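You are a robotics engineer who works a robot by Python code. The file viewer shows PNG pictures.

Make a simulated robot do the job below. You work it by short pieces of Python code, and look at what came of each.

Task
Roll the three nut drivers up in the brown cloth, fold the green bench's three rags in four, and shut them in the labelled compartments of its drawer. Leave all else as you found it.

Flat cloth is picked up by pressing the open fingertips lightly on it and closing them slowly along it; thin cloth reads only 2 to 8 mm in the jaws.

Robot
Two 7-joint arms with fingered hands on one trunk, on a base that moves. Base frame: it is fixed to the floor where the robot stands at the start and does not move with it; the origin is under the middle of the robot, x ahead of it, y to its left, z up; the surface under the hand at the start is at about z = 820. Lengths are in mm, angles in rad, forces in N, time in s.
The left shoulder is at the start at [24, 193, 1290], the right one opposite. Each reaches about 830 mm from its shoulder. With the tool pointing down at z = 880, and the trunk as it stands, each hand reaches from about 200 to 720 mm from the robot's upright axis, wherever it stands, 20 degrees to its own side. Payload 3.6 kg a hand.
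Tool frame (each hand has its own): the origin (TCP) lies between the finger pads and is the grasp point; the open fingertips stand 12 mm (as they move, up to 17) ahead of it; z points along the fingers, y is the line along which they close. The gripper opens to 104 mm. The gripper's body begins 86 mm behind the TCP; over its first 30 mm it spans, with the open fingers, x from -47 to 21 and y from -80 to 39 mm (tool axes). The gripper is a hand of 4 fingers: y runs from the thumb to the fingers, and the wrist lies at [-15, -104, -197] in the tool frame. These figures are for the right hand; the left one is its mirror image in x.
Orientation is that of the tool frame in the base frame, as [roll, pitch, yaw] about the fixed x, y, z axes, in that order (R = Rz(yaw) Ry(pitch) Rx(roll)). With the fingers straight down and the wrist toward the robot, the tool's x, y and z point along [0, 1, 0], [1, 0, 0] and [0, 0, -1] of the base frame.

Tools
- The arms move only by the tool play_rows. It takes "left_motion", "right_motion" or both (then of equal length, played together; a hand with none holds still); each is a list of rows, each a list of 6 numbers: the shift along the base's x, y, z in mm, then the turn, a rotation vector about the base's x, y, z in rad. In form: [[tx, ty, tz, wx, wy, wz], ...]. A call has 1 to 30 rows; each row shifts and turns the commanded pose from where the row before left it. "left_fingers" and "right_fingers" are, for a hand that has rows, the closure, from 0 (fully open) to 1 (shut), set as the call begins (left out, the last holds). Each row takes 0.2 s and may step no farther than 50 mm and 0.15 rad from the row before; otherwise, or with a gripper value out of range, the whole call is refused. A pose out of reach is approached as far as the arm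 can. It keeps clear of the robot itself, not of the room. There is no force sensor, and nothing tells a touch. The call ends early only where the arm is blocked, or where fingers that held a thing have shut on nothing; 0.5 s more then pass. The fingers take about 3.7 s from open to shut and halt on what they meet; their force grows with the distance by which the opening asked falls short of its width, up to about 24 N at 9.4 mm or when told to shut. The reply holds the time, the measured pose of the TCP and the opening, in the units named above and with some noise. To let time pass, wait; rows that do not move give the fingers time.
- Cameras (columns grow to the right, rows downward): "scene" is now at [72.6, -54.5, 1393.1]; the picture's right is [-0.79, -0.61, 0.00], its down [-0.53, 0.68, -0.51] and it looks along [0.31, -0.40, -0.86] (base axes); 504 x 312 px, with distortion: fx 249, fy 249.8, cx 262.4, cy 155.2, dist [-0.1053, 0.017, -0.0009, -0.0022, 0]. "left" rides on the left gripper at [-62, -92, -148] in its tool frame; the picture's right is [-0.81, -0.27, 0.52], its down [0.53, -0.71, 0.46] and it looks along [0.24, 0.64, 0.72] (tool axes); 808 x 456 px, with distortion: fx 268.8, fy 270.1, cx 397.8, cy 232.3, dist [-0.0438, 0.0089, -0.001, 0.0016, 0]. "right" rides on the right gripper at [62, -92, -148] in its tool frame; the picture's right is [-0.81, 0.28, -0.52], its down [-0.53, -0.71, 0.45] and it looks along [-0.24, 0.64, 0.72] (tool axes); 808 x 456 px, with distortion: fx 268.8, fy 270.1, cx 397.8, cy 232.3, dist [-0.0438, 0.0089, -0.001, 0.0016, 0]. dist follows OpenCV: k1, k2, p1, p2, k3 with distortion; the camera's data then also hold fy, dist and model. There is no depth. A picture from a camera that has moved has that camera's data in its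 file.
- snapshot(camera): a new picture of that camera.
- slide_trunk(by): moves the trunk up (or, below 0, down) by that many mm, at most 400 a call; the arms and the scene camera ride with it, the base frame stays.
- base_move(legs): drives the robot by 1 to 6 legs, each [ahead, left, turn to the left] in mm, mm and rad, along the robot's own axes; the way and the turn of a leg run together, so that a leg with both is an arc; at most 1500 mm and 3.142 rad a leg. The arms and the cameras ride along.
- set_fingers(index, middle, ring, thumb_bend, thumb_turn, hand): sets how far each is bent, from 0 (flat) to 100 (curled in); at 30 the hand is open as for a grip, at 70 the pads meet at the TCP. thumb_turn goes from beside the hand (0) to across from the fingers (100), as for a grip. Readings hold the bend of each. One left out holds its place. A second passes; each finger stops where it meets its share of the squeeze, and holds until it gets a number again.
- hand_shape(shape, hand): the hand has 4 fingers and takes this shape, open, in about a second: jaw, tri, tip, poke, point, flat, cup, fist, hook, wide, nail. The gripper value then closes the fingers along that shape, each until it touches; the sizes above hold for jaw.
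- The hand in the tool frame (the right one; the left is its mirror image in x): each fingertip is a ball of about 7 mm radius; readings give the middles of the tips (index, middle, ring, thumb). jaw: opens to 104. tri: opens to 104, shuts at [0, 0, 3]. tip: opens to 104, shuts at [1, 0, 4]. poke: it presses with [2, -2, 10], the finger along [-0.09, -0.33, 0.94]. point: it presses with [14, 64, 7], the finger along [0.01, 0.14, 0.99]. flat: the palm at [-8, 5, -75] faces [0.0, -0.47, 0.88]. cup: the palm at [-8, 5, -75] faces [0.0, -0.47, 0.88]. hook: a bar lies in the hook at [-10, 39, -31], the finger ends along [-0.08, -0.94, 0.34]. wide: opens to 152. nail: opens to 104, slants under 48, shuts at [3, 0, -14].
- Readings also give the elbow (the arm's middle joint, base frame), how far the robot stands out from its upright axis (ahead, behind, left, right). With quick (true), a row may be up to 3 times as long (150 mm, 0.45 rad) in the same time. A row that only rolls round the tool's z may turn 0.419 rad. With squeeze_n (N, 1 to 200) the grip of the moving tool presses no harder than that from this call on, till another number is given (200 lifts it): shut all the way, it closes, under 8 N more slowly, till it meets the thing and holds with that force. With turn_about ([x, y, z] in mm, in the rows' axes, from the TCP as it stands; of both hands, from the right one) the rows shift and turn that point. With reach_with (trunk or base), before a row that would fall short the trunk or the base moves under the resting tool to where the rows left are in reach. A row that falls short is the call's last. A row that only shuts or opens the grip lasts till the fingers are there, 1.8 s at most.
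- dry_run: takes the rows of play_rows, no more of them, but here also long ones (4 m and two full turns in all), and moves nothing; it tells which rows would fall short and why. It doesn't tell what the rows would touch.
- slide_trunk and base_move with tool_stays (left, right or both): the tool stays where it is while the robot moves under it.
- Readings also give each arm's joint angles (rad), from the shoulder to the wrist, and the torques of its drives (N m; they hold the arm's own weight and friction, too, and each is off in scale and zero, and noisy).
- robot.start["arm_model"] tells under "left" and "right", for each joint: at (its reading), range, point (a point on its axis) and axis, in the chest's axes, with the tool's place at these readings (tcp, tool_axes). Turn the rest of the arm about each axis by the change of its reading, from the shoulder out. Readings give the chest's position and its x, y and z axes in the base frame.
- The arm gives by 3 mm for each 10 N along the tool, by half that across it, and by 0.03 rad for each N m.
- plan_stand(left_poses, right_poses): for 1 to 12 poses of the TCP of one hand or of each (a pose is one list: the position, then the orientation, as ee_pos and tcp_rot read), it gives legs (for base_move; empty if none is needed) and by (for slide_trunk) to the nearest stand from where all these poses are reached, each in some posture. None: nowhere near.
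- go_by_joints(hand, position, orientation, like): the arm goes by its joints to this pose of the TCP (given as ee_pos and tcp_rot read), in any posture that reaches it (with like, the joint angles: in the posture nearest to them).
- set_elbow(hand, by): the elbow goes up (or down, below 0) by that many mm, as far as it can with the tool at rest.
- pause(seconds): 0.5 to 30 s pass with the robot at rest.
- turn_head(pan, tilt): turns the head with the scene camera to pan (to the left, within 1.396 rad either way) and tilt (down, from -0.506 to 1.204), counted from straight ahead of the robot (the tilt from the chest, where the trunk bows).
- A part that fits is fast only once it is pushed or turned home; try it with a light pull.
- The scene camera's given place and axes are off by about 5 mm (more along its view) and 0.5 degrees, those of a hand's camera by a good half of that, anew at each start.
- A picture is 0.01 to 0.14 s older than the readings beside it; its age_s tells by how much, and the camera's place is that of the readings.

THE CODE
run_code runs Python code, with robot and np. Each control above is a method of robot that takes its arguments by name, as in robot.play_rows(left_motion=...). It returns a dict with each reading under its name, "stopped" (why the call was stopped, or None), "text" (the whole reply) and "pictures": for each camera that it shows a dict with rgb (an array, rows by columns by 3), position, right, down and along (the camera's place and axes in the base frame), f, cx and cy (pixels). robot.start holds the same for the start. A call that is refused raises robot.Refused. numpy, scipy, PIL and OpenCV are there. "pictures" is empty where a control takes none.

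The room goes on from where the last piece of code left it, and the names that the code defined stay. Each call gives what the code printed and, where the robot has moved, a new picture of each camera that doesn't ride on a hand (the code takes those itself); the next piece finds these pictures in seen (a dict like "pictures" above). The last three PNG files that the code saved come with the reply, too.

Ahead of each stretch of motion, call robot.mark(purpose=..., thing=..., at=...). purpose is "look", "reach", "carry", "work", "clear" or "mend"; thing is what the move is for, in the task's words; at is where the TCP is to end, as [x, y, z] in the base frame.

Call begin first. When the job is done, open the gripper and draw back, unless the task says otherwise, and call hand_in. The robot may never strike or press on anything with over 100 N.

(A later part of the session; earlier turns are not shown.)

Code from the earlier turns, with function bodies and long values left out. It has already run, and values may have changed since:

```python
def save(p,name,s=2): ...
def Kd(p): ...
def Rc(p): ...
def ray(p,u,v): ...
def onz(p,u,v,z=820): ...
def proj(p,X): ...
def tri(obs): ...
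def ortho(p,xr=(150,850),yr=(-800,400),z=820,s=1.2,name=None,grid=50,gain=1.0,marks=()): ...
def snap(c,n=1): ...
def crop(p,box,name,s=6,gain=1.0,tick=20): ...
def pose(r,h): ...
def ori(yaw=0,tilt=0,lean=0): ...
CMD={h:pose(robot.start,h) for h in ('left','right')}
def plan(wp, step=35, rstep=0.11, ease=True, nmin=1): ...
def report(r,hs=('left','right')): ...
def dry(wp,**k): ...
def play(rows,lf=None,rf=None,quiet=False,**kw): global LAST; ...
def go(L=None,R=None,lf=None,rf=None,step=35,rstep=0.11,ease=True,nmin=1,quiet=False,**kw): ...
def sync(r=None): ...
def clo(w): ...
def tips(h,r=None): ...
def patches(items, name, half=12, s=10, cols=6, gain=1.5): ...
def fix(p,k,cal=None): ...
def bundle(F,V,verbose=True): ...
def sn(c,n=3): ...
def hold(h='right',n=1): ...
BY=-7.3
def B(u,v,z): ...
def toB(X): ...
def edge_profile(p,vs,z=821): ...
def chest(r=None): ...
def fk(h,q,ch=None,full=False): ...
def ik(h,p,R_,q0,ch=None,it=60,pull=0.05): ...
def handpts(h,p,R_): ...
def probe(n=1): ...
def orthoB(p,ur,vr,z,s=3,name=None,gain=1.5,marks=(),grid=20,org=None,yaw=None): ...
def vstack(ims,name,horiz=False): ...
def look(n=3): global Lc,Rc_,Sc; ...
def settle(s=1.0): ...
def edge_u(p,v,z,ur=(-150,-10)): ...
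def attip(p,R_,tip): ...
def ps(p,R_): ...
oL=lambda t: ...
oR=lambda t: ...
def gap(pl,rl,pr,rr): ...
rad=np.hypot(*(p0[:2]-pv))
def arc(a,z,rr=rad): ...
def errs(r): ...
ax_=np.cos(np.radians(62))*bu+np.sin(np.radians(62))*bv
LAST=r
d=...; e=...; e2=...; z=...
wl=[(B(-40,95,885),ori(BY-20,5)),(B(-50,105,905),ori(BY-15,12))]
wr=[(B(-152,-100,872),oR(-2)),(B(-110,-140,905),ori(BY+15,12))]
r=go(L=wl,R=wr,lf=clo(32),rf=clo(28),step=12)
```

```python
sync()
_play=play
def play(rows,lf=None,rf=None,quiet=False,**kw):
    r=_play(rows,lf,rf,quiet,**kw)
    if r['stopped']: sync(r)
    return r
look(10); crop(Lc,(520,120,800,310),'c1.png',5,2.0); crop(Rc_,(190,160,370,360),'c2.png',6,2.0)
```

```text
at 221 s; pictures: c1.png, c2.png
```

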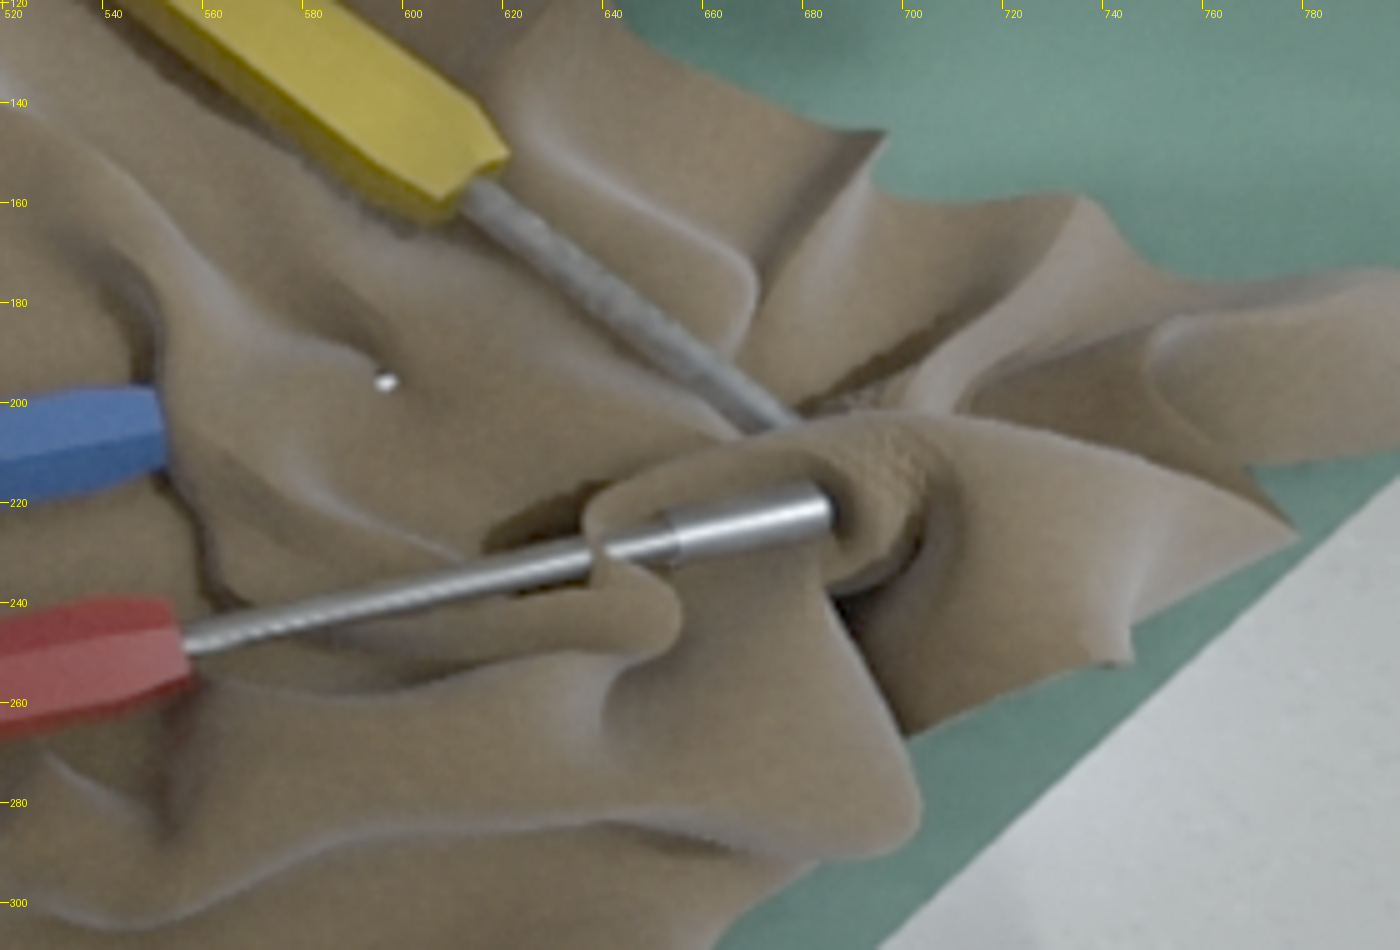

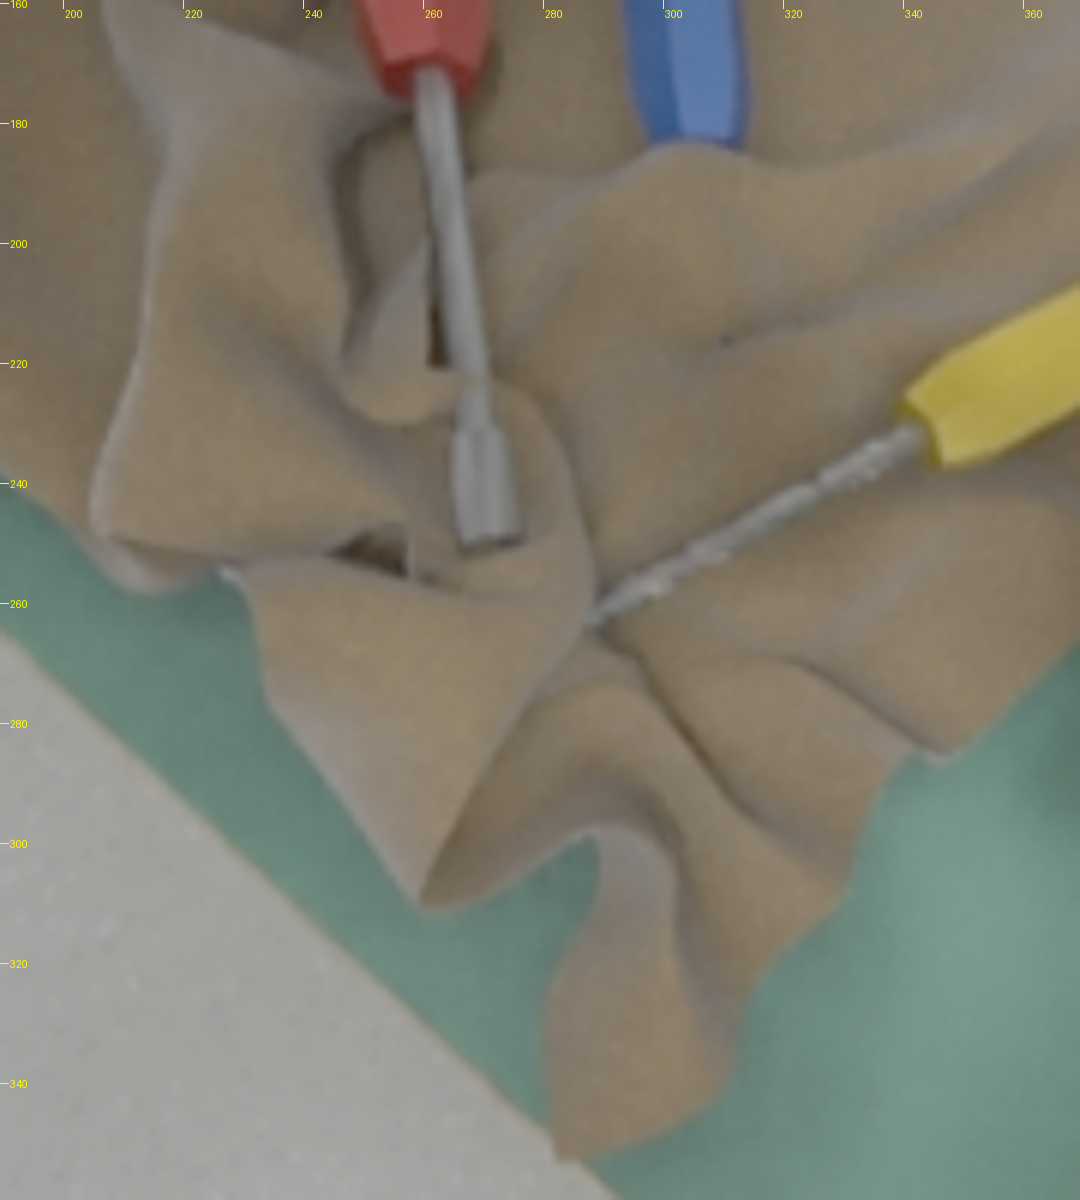

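```python
pts={'red butt':((452,270),(253,103)),'red j':((556,248),(262,171)),'stitch':((639.5,229.5),(269,223)),'red sh':((654,226),(270,231)),'red end':((685.5,221),(272,250)),
'yel butt':((541,102),(403,201)),'yel j':((612,157),(343,232)),'yel in':((675,203),(288,262)),
'blue butt':((452,221),(299,111)),'blue j':((552,204),(305,186)),'glint':((596.5,195.5),(310.5,216)),'NR':((806,190),(283,353)),'pk':((778,227),(260,310))}
patches([(k,p,*uv) for k,v in pts.items() for p,uv in zip((Lc,Rc_),v)],'c1.png',half=12,s=7,gain=2,cols=8)
Q={}
for k,(a,b) in pts.items():
    X,e=tri([(Lc,*a),(Rc_,*b)]); Q[k]=X; print(k,toB(X).round(1),e)
vstack([orthoB(p,(-200,70),(-170,150),830,2.4,gain=1.8) for p in (Lc,Rc_)],'c2.png',True)
```

```text
red butt [-46.4  73.3 830.4] [0.6, 0.6]
red j [-95.8   3.6 840.9] [0.4, 0.4]
stitch [-125.7  -38.8  847. ] [0.0, 0.0]
red sh [-130.2  -44.9  848.9] [0.1, 0.1]
red end [-140.   -57.6  849.8] [0.1, 0.1]
yel butt [   9.  -103.1  827.3] [0.1, 0.1]
yel j [-76.1 -83.2 831.7] [0.3, 0.3]
yel in [-131.4  -71.7  834.7] [2.5, 2.5]
blue butt [-15.9  41.1 836.9] [0.1, 0.1]
blue j [-68.6 -25.6 829.5] [0.8, 0.8]
glint [-87.8 -51.4 829.6] [0.2, 0.2]
NR [-178.5 -121.9  824.2] [5.8, 5.8]
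pk [-174.4  -84.7  841.6] [0.3, 0.3]
at 221 s; pictures: c1.png, c2.png
```

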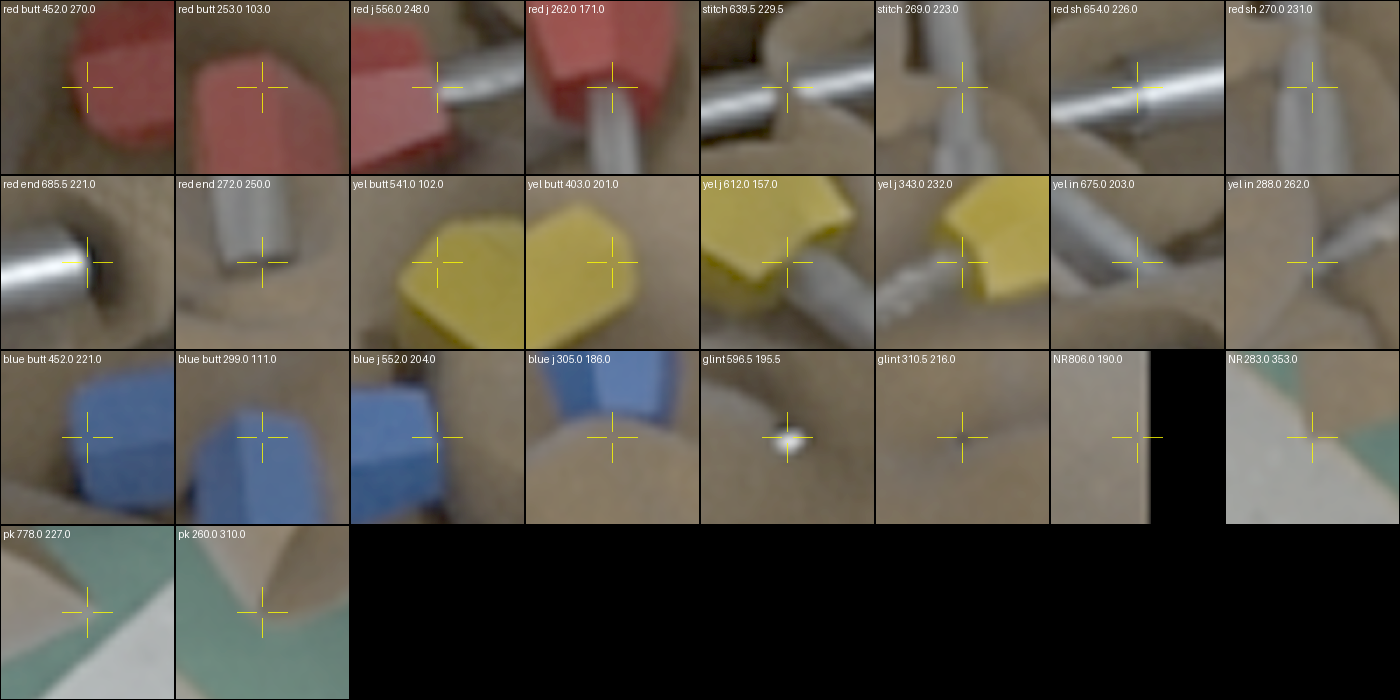

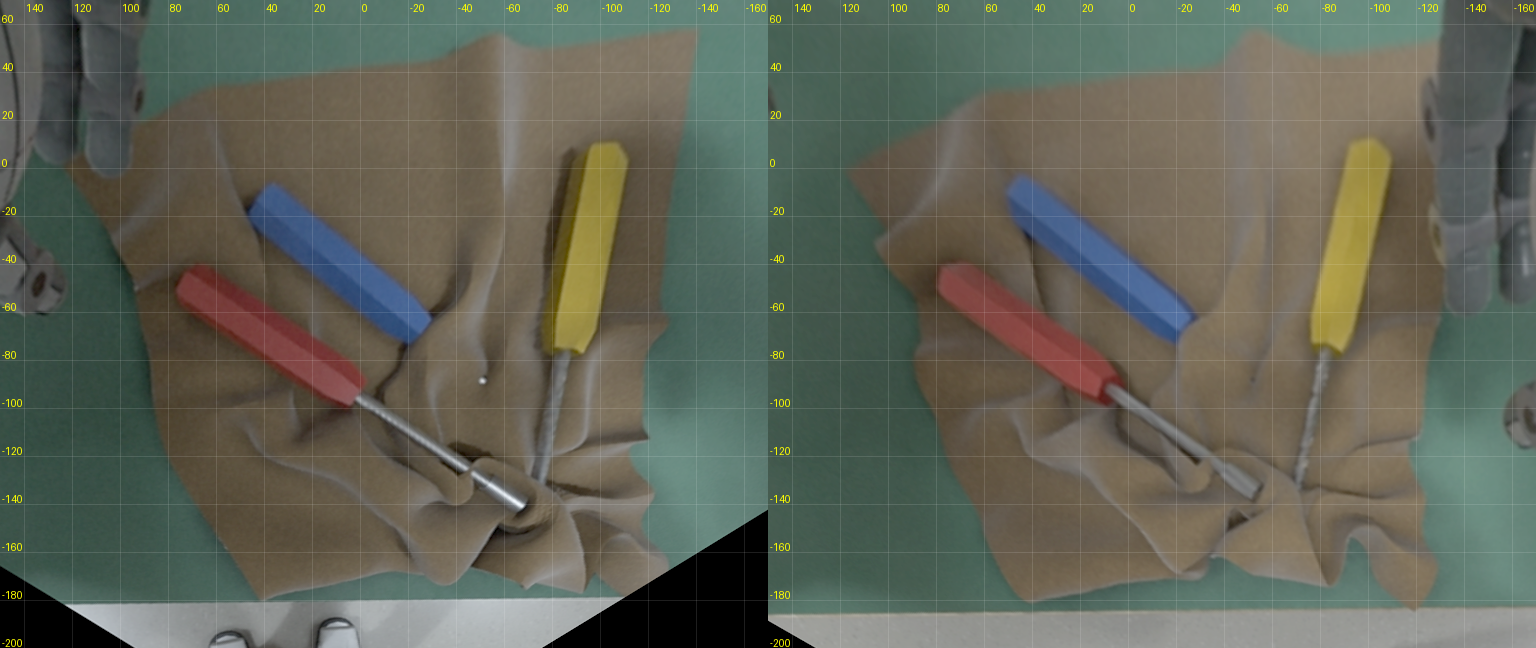

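```python
look(4)
save(Sc,'s.png',2)
save(Lc,'l.png',1.5)
save(Rc_,'r.png',1.5)
print(LAST.keys() if isinstance(LAST,dict) else type(LAST))
import inspect
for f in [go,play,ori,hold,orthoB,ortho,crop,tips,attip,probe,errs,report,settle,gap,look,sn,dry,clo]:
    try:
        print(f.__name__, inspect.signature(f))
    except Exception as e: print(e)
```

```text
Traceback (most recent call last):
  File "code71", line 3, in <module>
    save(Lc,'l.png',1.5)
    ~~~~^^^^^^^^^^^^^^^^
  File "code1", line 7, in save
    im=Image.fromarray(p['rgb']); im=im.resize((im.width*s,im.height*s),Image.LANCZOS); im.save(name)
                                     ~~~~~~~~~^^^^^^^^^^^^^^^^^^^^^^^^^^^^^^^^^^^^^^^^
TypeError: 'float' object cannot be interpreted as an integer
at 221 s; pictures: s.png
```

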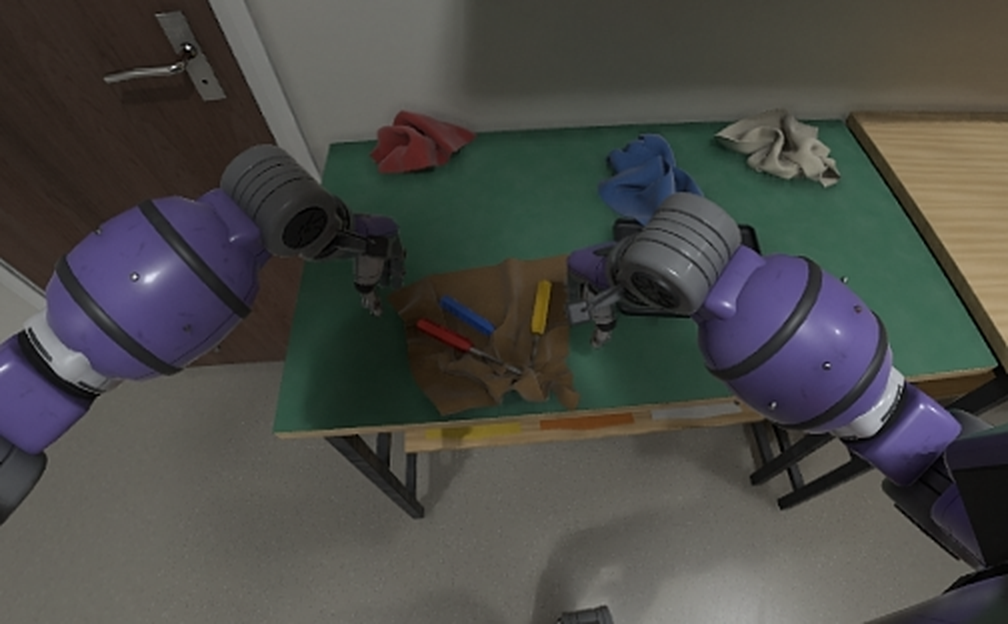

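```python
save(Lc,'l.png',2)
save(Rc_,'r.png',2)
print(LAST.keys() if isinstance(LAST,dict) else type(LAST))
import inspect
print(CMD)
```

```text
dict_keys(['stopped', 'text', 'clock', 'left_ee_pos', 'left_tcp_rot', 'left_gripper_width', 'left_shape', 'left_bend', 'left_fingertips', 'left_joint angles', 'left_joint torques', 'left_elbow', 'right_ee_pos', 'right_tcp_rot', 'right_gripper_width', 'right_shape', 'right_bend', 'right_fingertips', 'right_joint angles', 'right_joint torques', 'right_elbow', "left joints allow a turn about the tool's z of", "right joints allow a turn about the tool's z of", 'trunk travel left (down, up)', 'robot x, y, heading', 'stands out', 'chest position', 'chest axes', 'head pan, tilt', 'pictures'])
{'left': (array([453. ,  97.3, 904.1]), Rotation.from_matrix(array([[ 0.37907315,  0.90487846, -0.19364536],
                            [ 0.92536185, -0.37135668,  0.07615554],
                            [-0.003     , -0.20806055, -0.97811135]]))), 'right': (array([ 361.6, -137. ,  903.8]), Rotation.from_matrix(array([[-0.13775725,  0.98035857, -0.14113827],
                            [ 0.99041554,  0.13778318, -0.00963591],
                            [ 0.00999983, -0.14111295, -0.989943  ]])))}
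at 221 s; pictures: l.png, r.png
```

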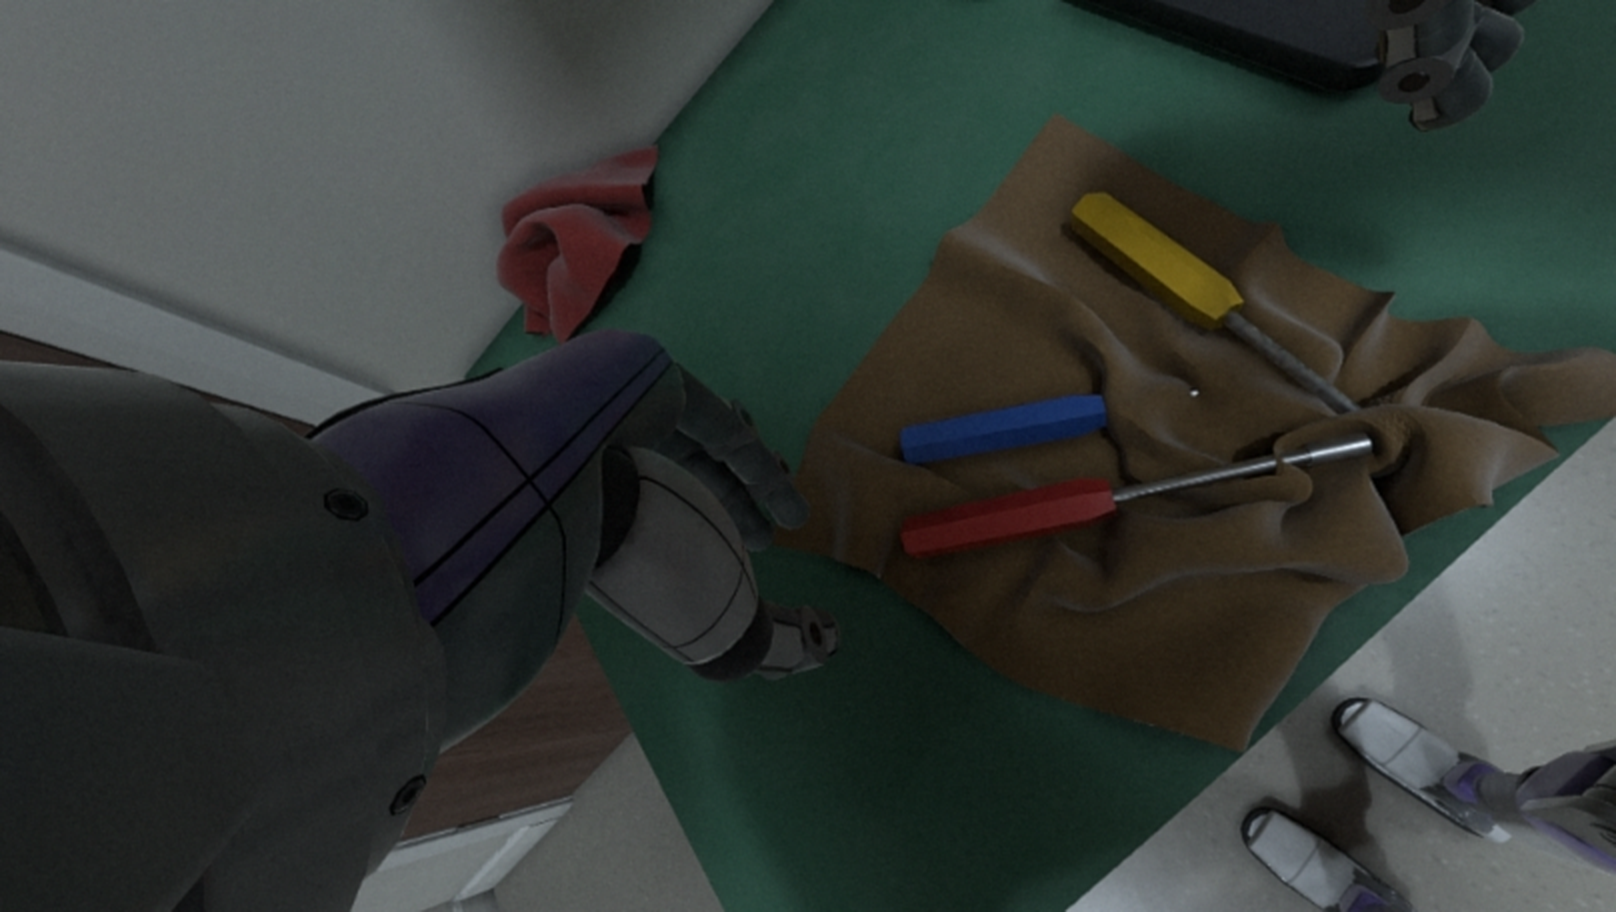

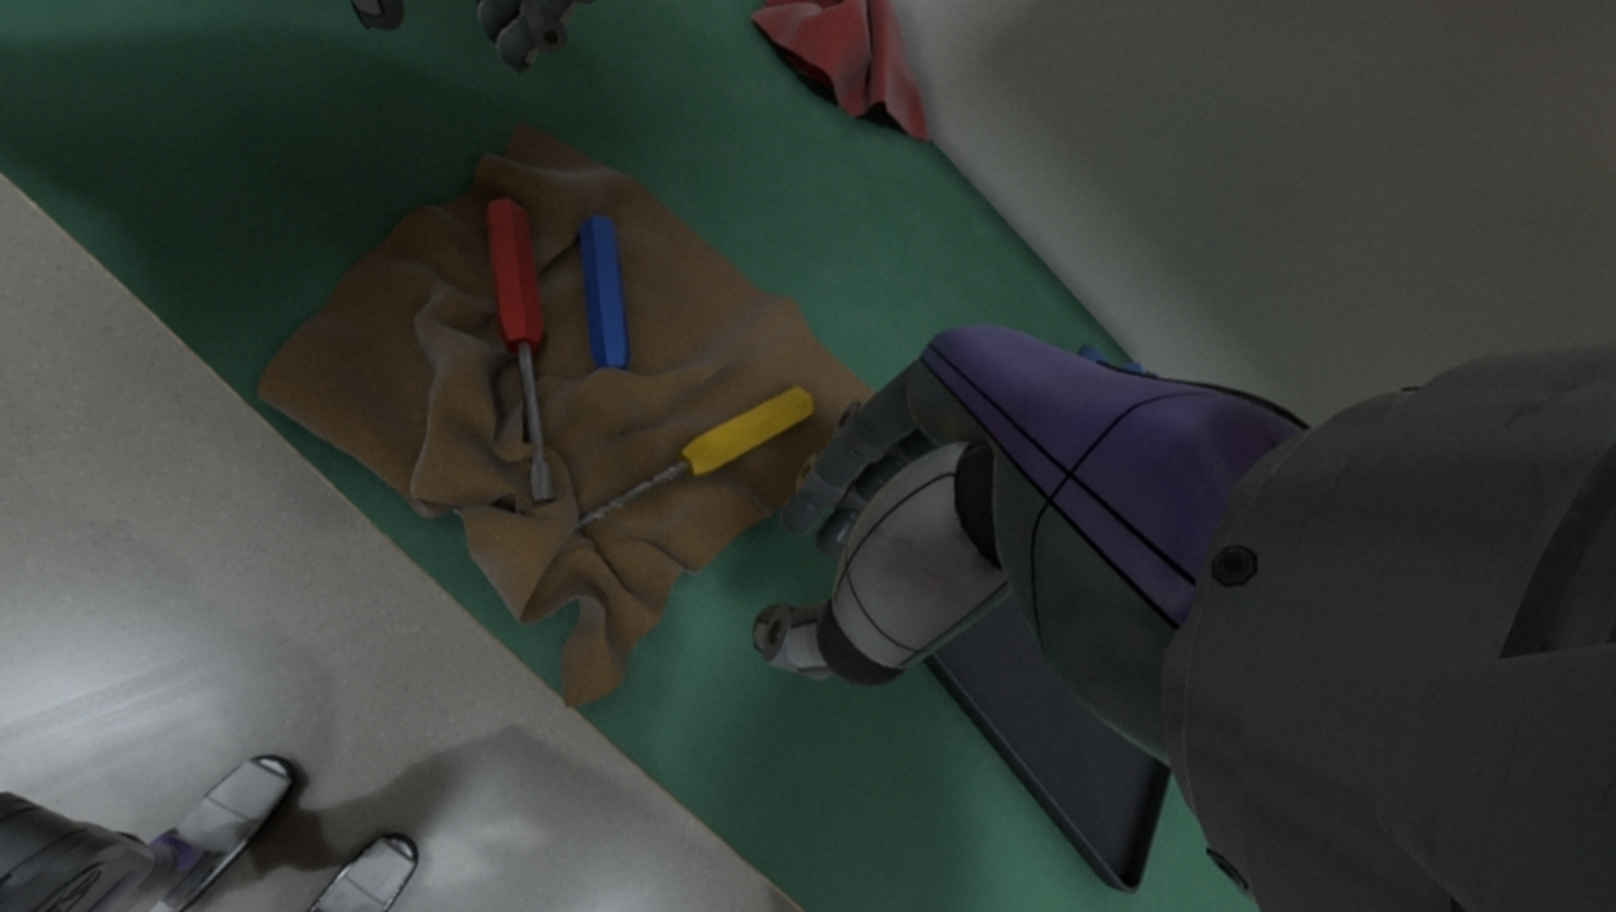

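```python
crop(Lc,(500,140,760,300),'l.png',6,1.8)
crop(Rc_,(190,140,400,330),'r.png',6,2.0)
a=orthoB(Lc,(-210,90),(-170,150),835,3,None,1.8)
b=orthoB(Rc_,(-210,90),(-170,150),835,3,None,2.0)
vstack([a,b],'o.png',True)
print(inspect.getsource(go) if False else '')
```

```text
at 221 s; pictures: l.png, r.png, o.png
```

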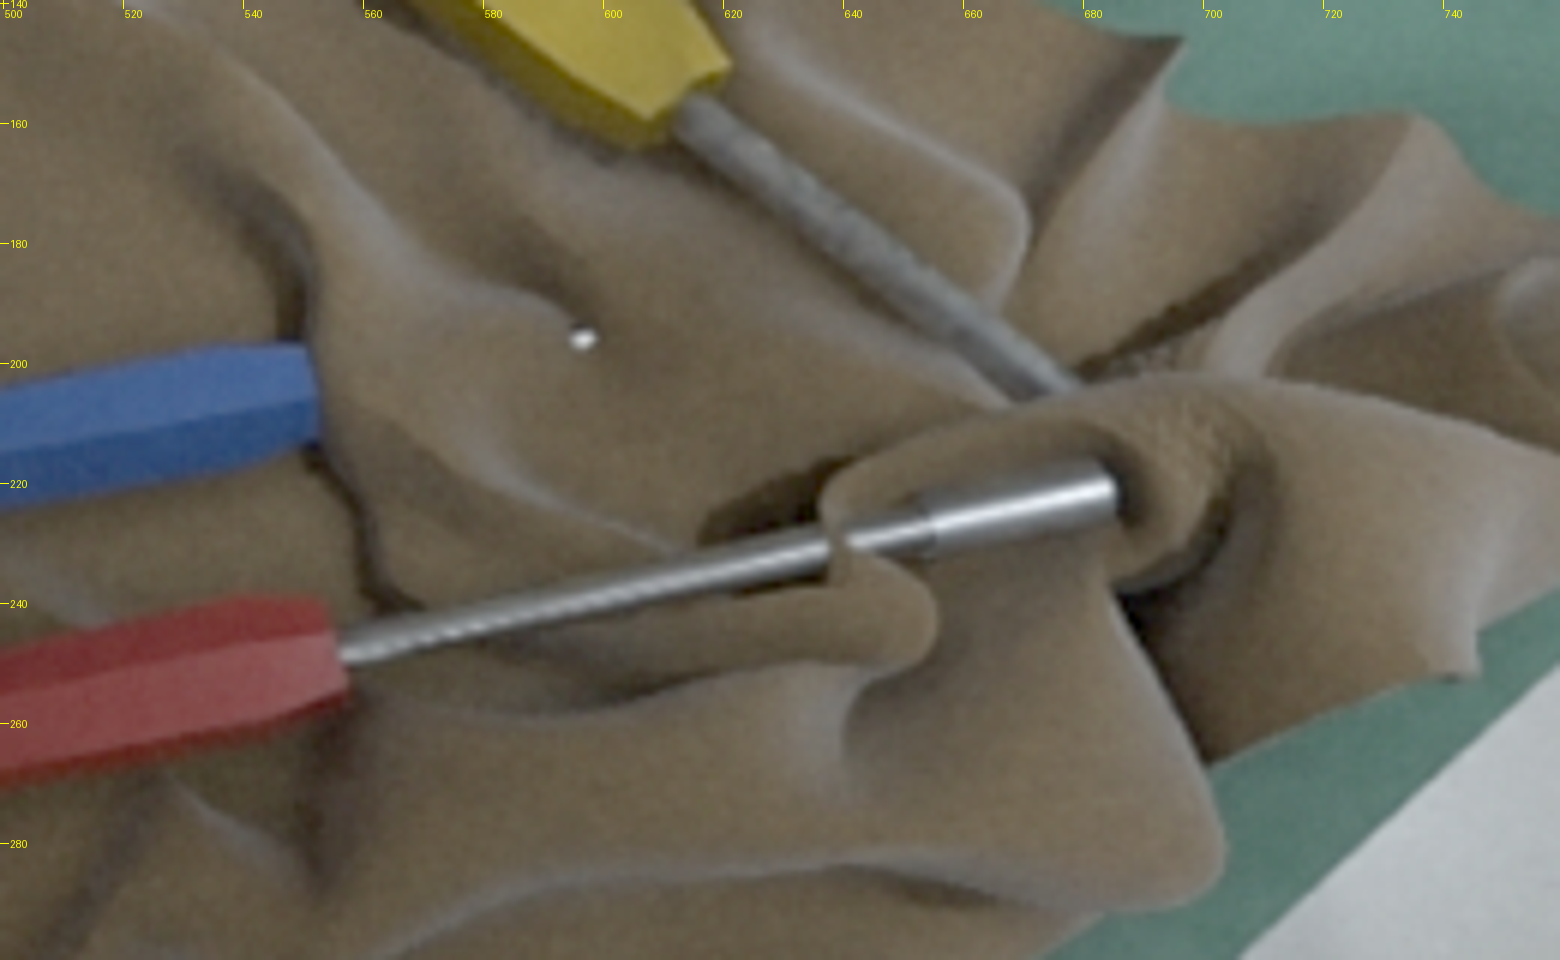

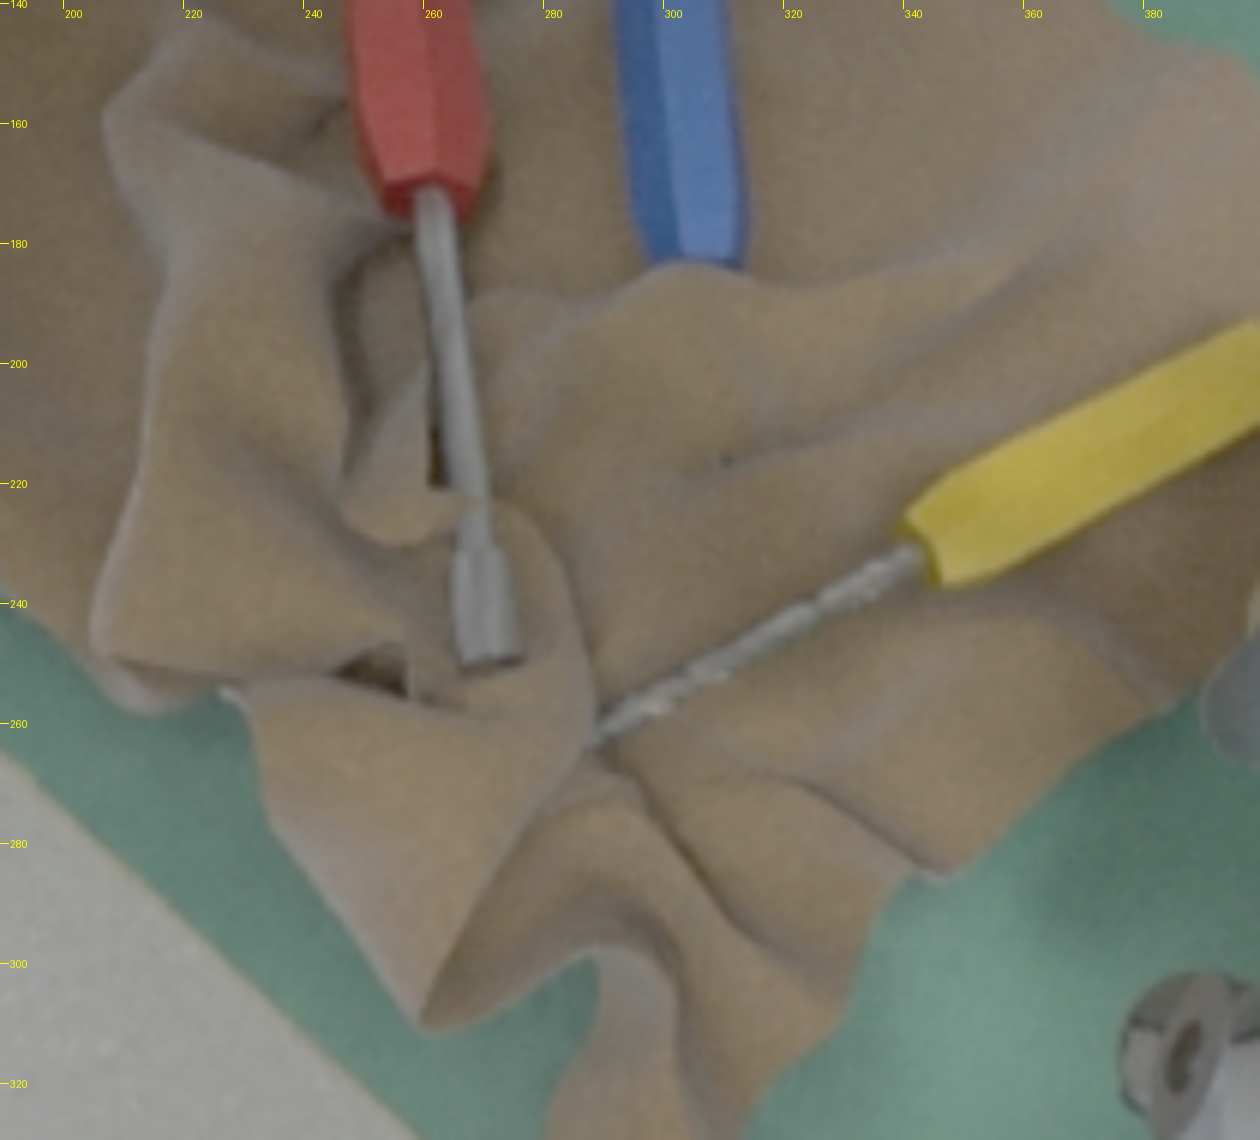

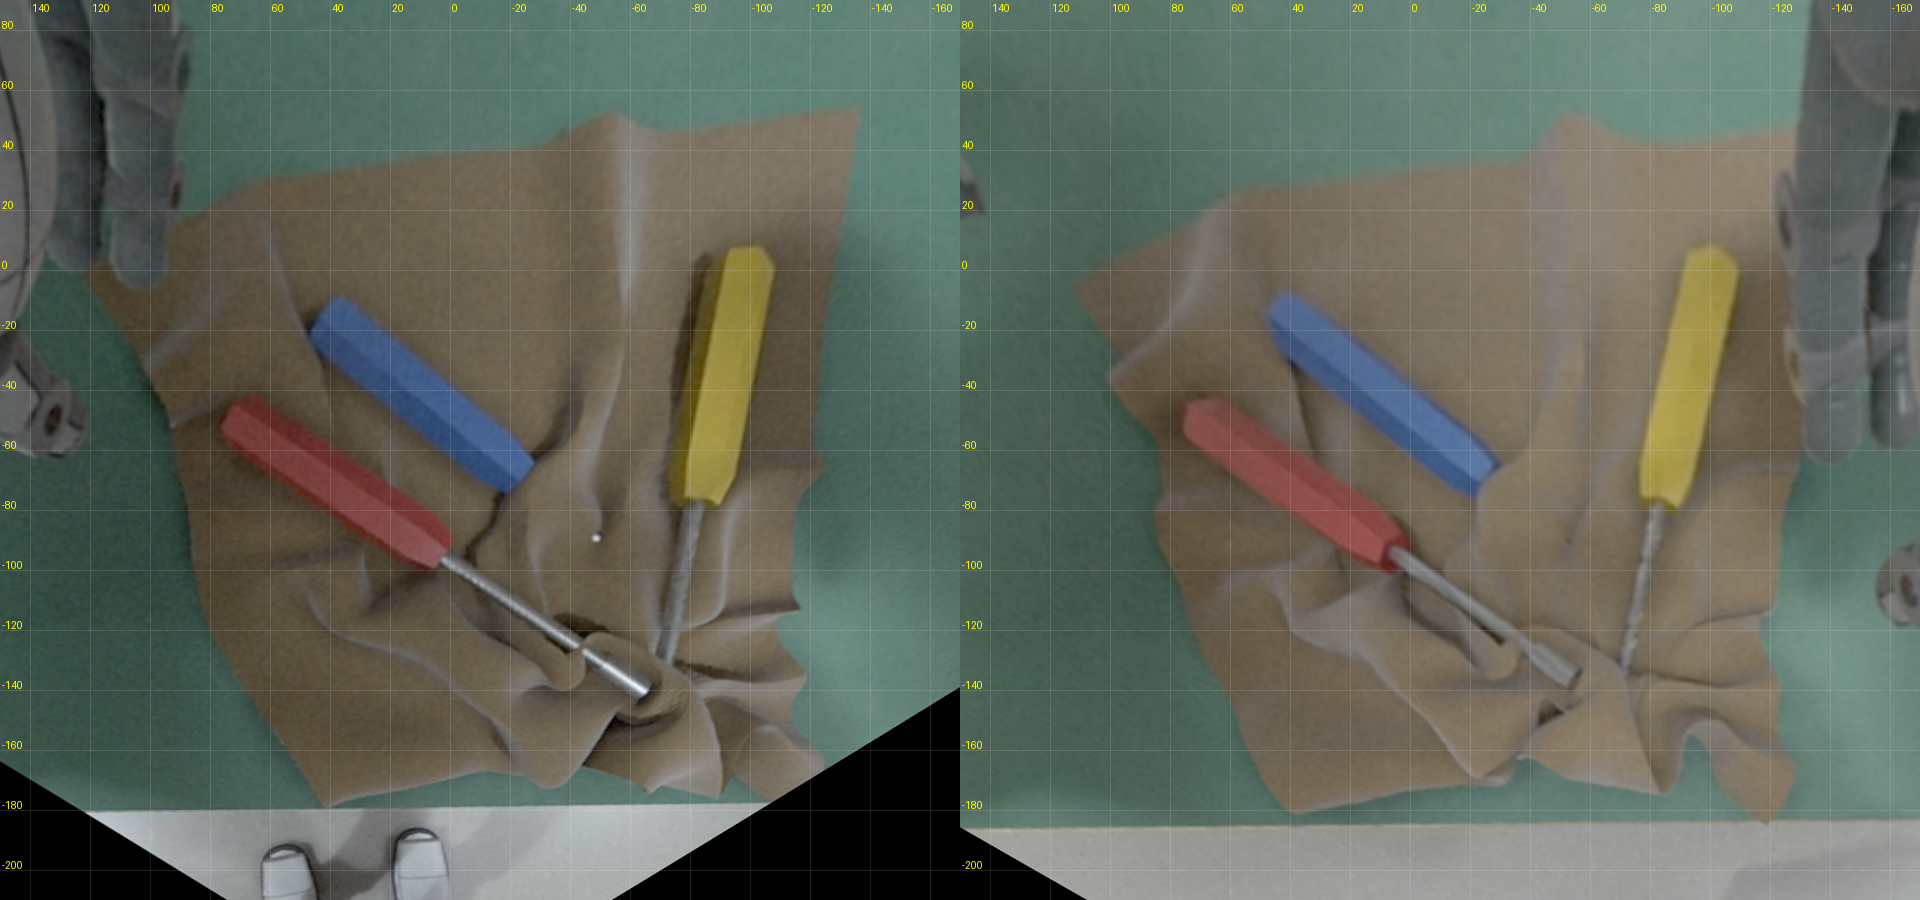

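```python
rb=np.array([-46,73,831.]); rj=np.array([-96,4,841.]); d=(rj-rb)/np.linalg.norm(rj-rb)
g=rj-40*d; print(g,d)
yawr=BY+np.degrees(np.arctan2(d[1],d[0]))+90; print(yawr, BY)
nrm=np.array([-d[1],d[0],0]); nrm/=np.linalg.norm(nrm); print(nrm)
Rg=ori(yawr,0,-7)
pg=B(g[0]-1.5*nrm[0],g[1]-1.5*nrm[1],838.5)
pa=pg+np.array([0,0,25.])
print(pg, gap(pg,Rg,*CMD['right']))
print(dry({'left':[(pa,Rg),(pg,Rg)]}))
print(tips('left'))
```

```text
[-72.68896337  36.16923055 836.33779267] [-0.58277592 -0.80423076  0.11655518]
-43.22850242282286 -7.3
[ 0.80974984 -0.58677525  0.        ]
[419.30310832  33.53961794 838.5       ] (np.float64(125.0), np.float64(172.0))
dry 6 every row is in reach
left fingertips at the last pose, as now bent (base frame): [[432.0, 13.0, 835.0], [443.0, 25.0, 833.0], [455.0, 38.0, 835.0], [401.0, 50.0, 835.0]]
{'stopped': None, 'text': 'every row is in reach\nleft fingertips at the last pose, as now bent (base frame): [[432.0, 13.0, 835.0], [443.0, 25.0, 833.0], [455.0, 38.0, 835.0], [401.0, 50.0, 835.0]]', 'every row is in reach': '', 'left fingertips at the last pose, as now bent (base frame)': [[432.0, 13.0, 835.0], [443.0, 25.0, 833.0], [455.0, 38.0, 835.0], [401.0, 50.0, 835.0]], 'pictures': {}}
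[[471.07395935  84.13803823 894.69177191]
 [477.95374279  99.36782499 895.02669738]
 [484.2245081  114.10515333 899.84008036]
 [429.52399541 107.13932521 906.03775331]]
at 221 s; pictures: scene
```

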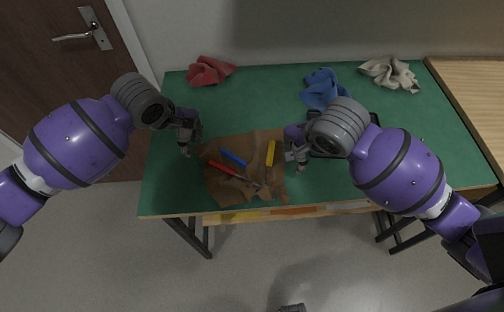

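```python
robot.mark(purpose='mend',thing='red nut driver (caught in the brown cloth)',at=[float(x) for x in pg])
r=go(L=[(pa,Rg),(pg,Rg)],step=25)
report(r)
look(3)
a=crop(Rc_,(170,20,430,300),'r.png',4,2.0)
a=crop(Lc,(330,150,680,400),'l.png',4,1.8)
```

```text
left pos [419.5  33.8 838. ] err [ 0.2  0.3 -0.5] rerr [-0.1 -0.4 -0.1] w 30.8 bend [57.0, 58.0, 58.0, 58.0, 100.0] elbow [184.0, 350.0, 1088.0]
["left joints allow a turn about the tool's z of: [1.92, -2.443]"]
left pos [419.5  33.8 838. ] err [ 0.2  0.3 -0.5] rerr [-0.1 -0.4 -0.1] w 30.8 bend [57.0, 58.0, 58.0, 58.0, 100.0] elbow [184.0, 350.0, 1088.0]
right pos [ 361.7 -136.8  904.1] err [0.1 0.2 0.3] rerr [0. 0. 0.] w 29.1 bend [59.0, 59.0, 59.0, 58.0, 100.0] elbow [86.0, -355.0, 1034.0]
["left joints allow a turn about the tool's z of: [1.92, -2.443]"]
at 223 s; pictures: scene, r.png, l.png
```

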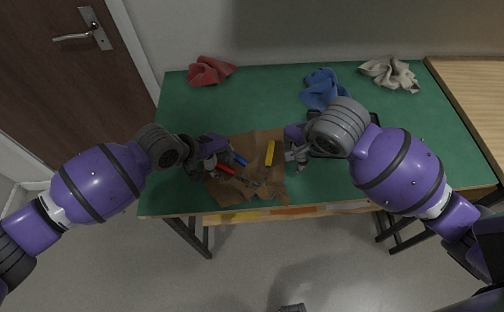

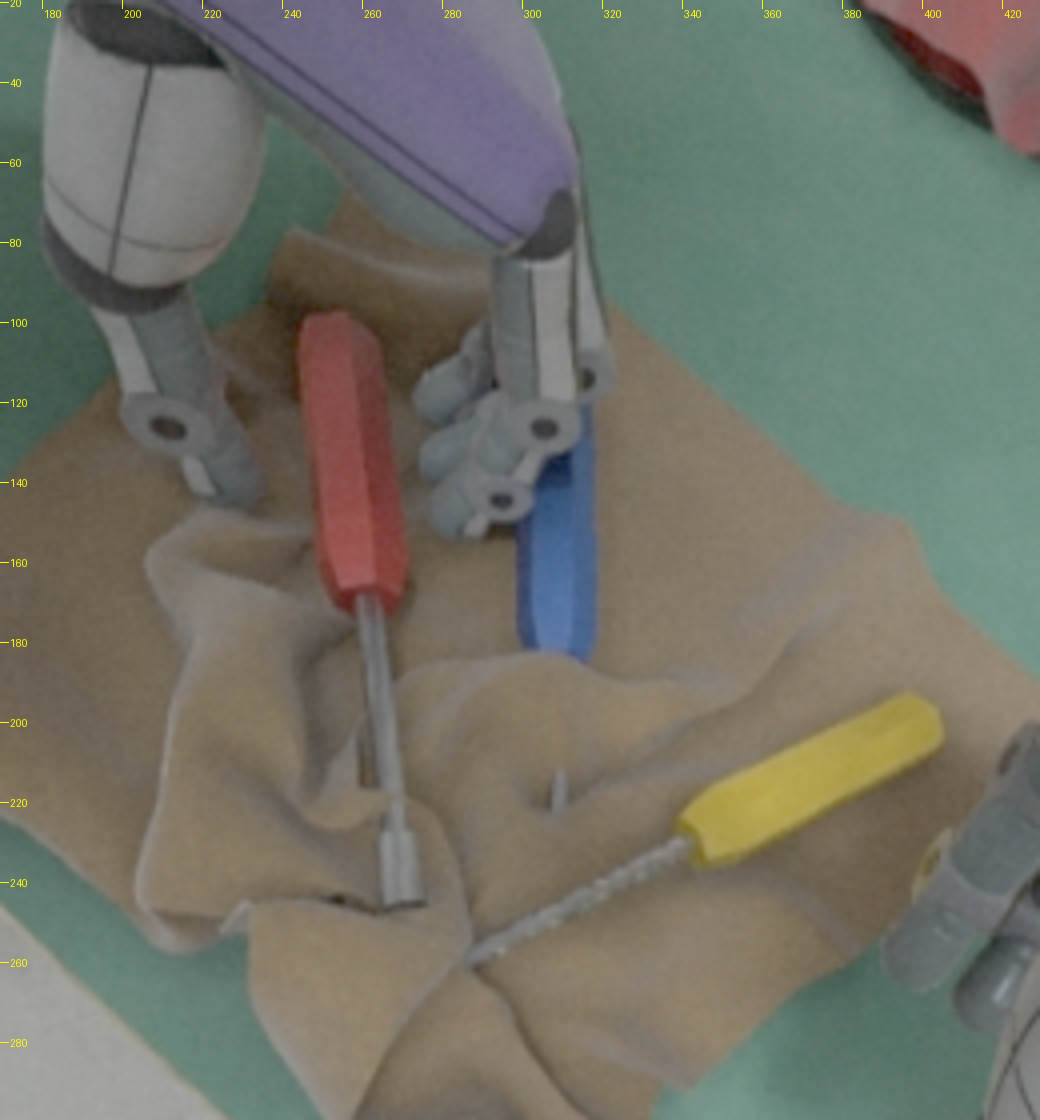

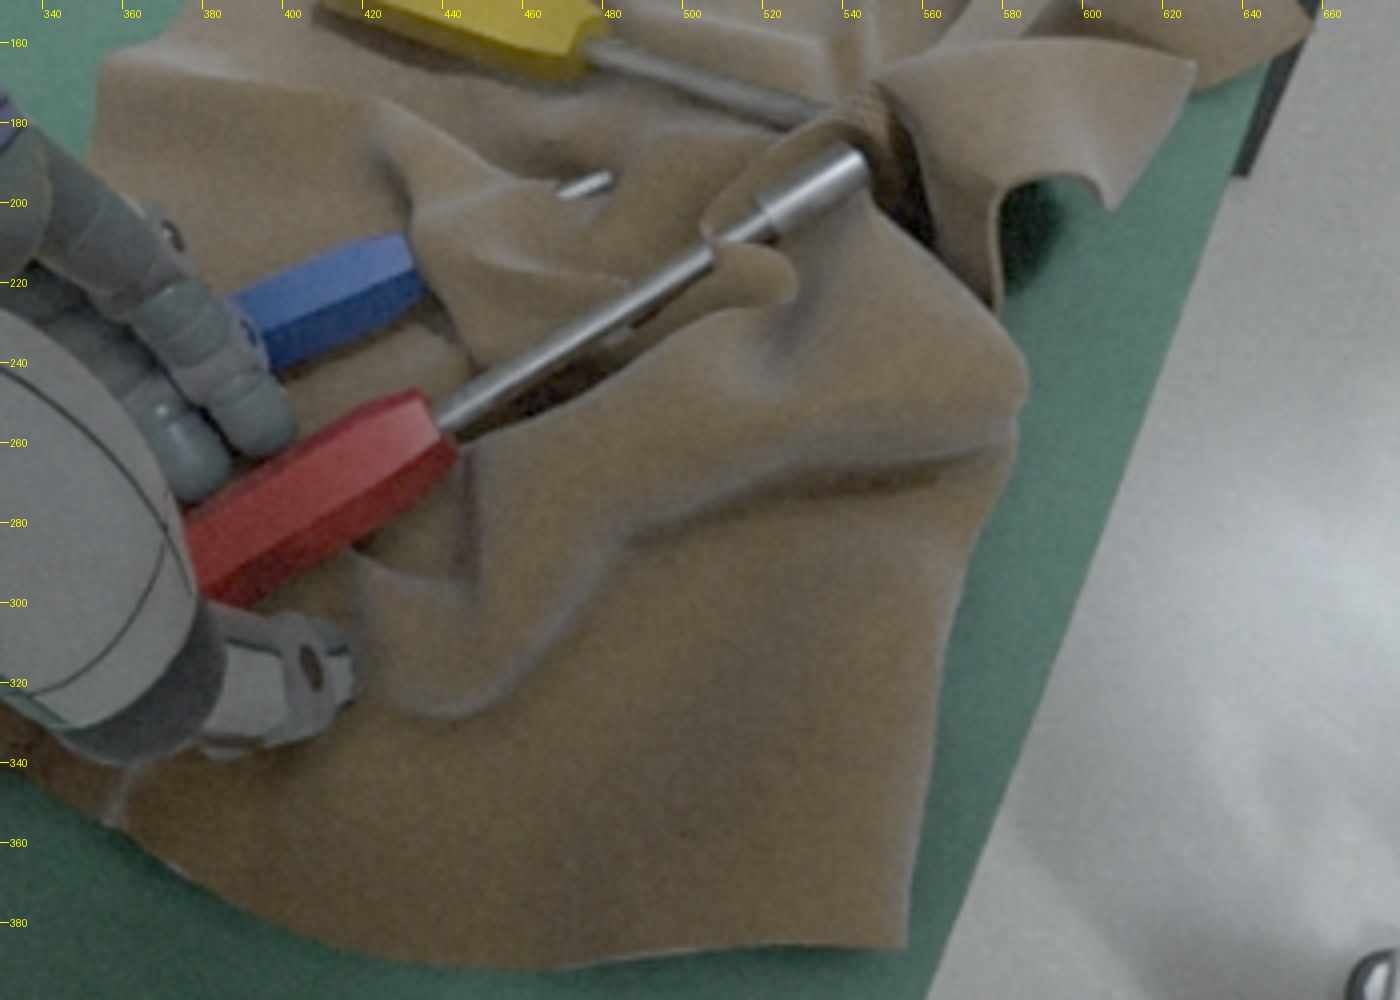

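```python
robot.mark(purpose='mend',thing='red nut driver (lift out of the fold)',at=[float(x) for x in pg+np.array([0,0,40])])
r=robot.play_rows(left_motion=[[0,0,0,0,0,0]],left_fingers=1.0,squeeze_n=24); LAST=r
print(r['left_gripper_width'],r['left_bend'])
r=go(L=[(pg+np.array([0,0,40.]),Rg)],step=8)
look(3)
a=crop(Rc_,(170,0,430,300),'r.png',4,2.0)
a=crop(Lc,(330,130,680,400),'l.png',4,1.8)
```

```text
7.6 [65.0, 67.0, 68.0, 65.0, 100.0]
left pos [419.5  33.3 877.7] err [ 0.2 -0.2 -0.8] rerr [-0.2 -0.3 -0.1] w 7.3 bend [65.0, 67.0, 68.0, 65.0, 100.0] elbow [190.0, 359.0, 1100.0]
["left joints allow a turn about the tool's z of: [2.793, -1.745]"]
at 227 s; pictures: scene, r.png, l.png
```

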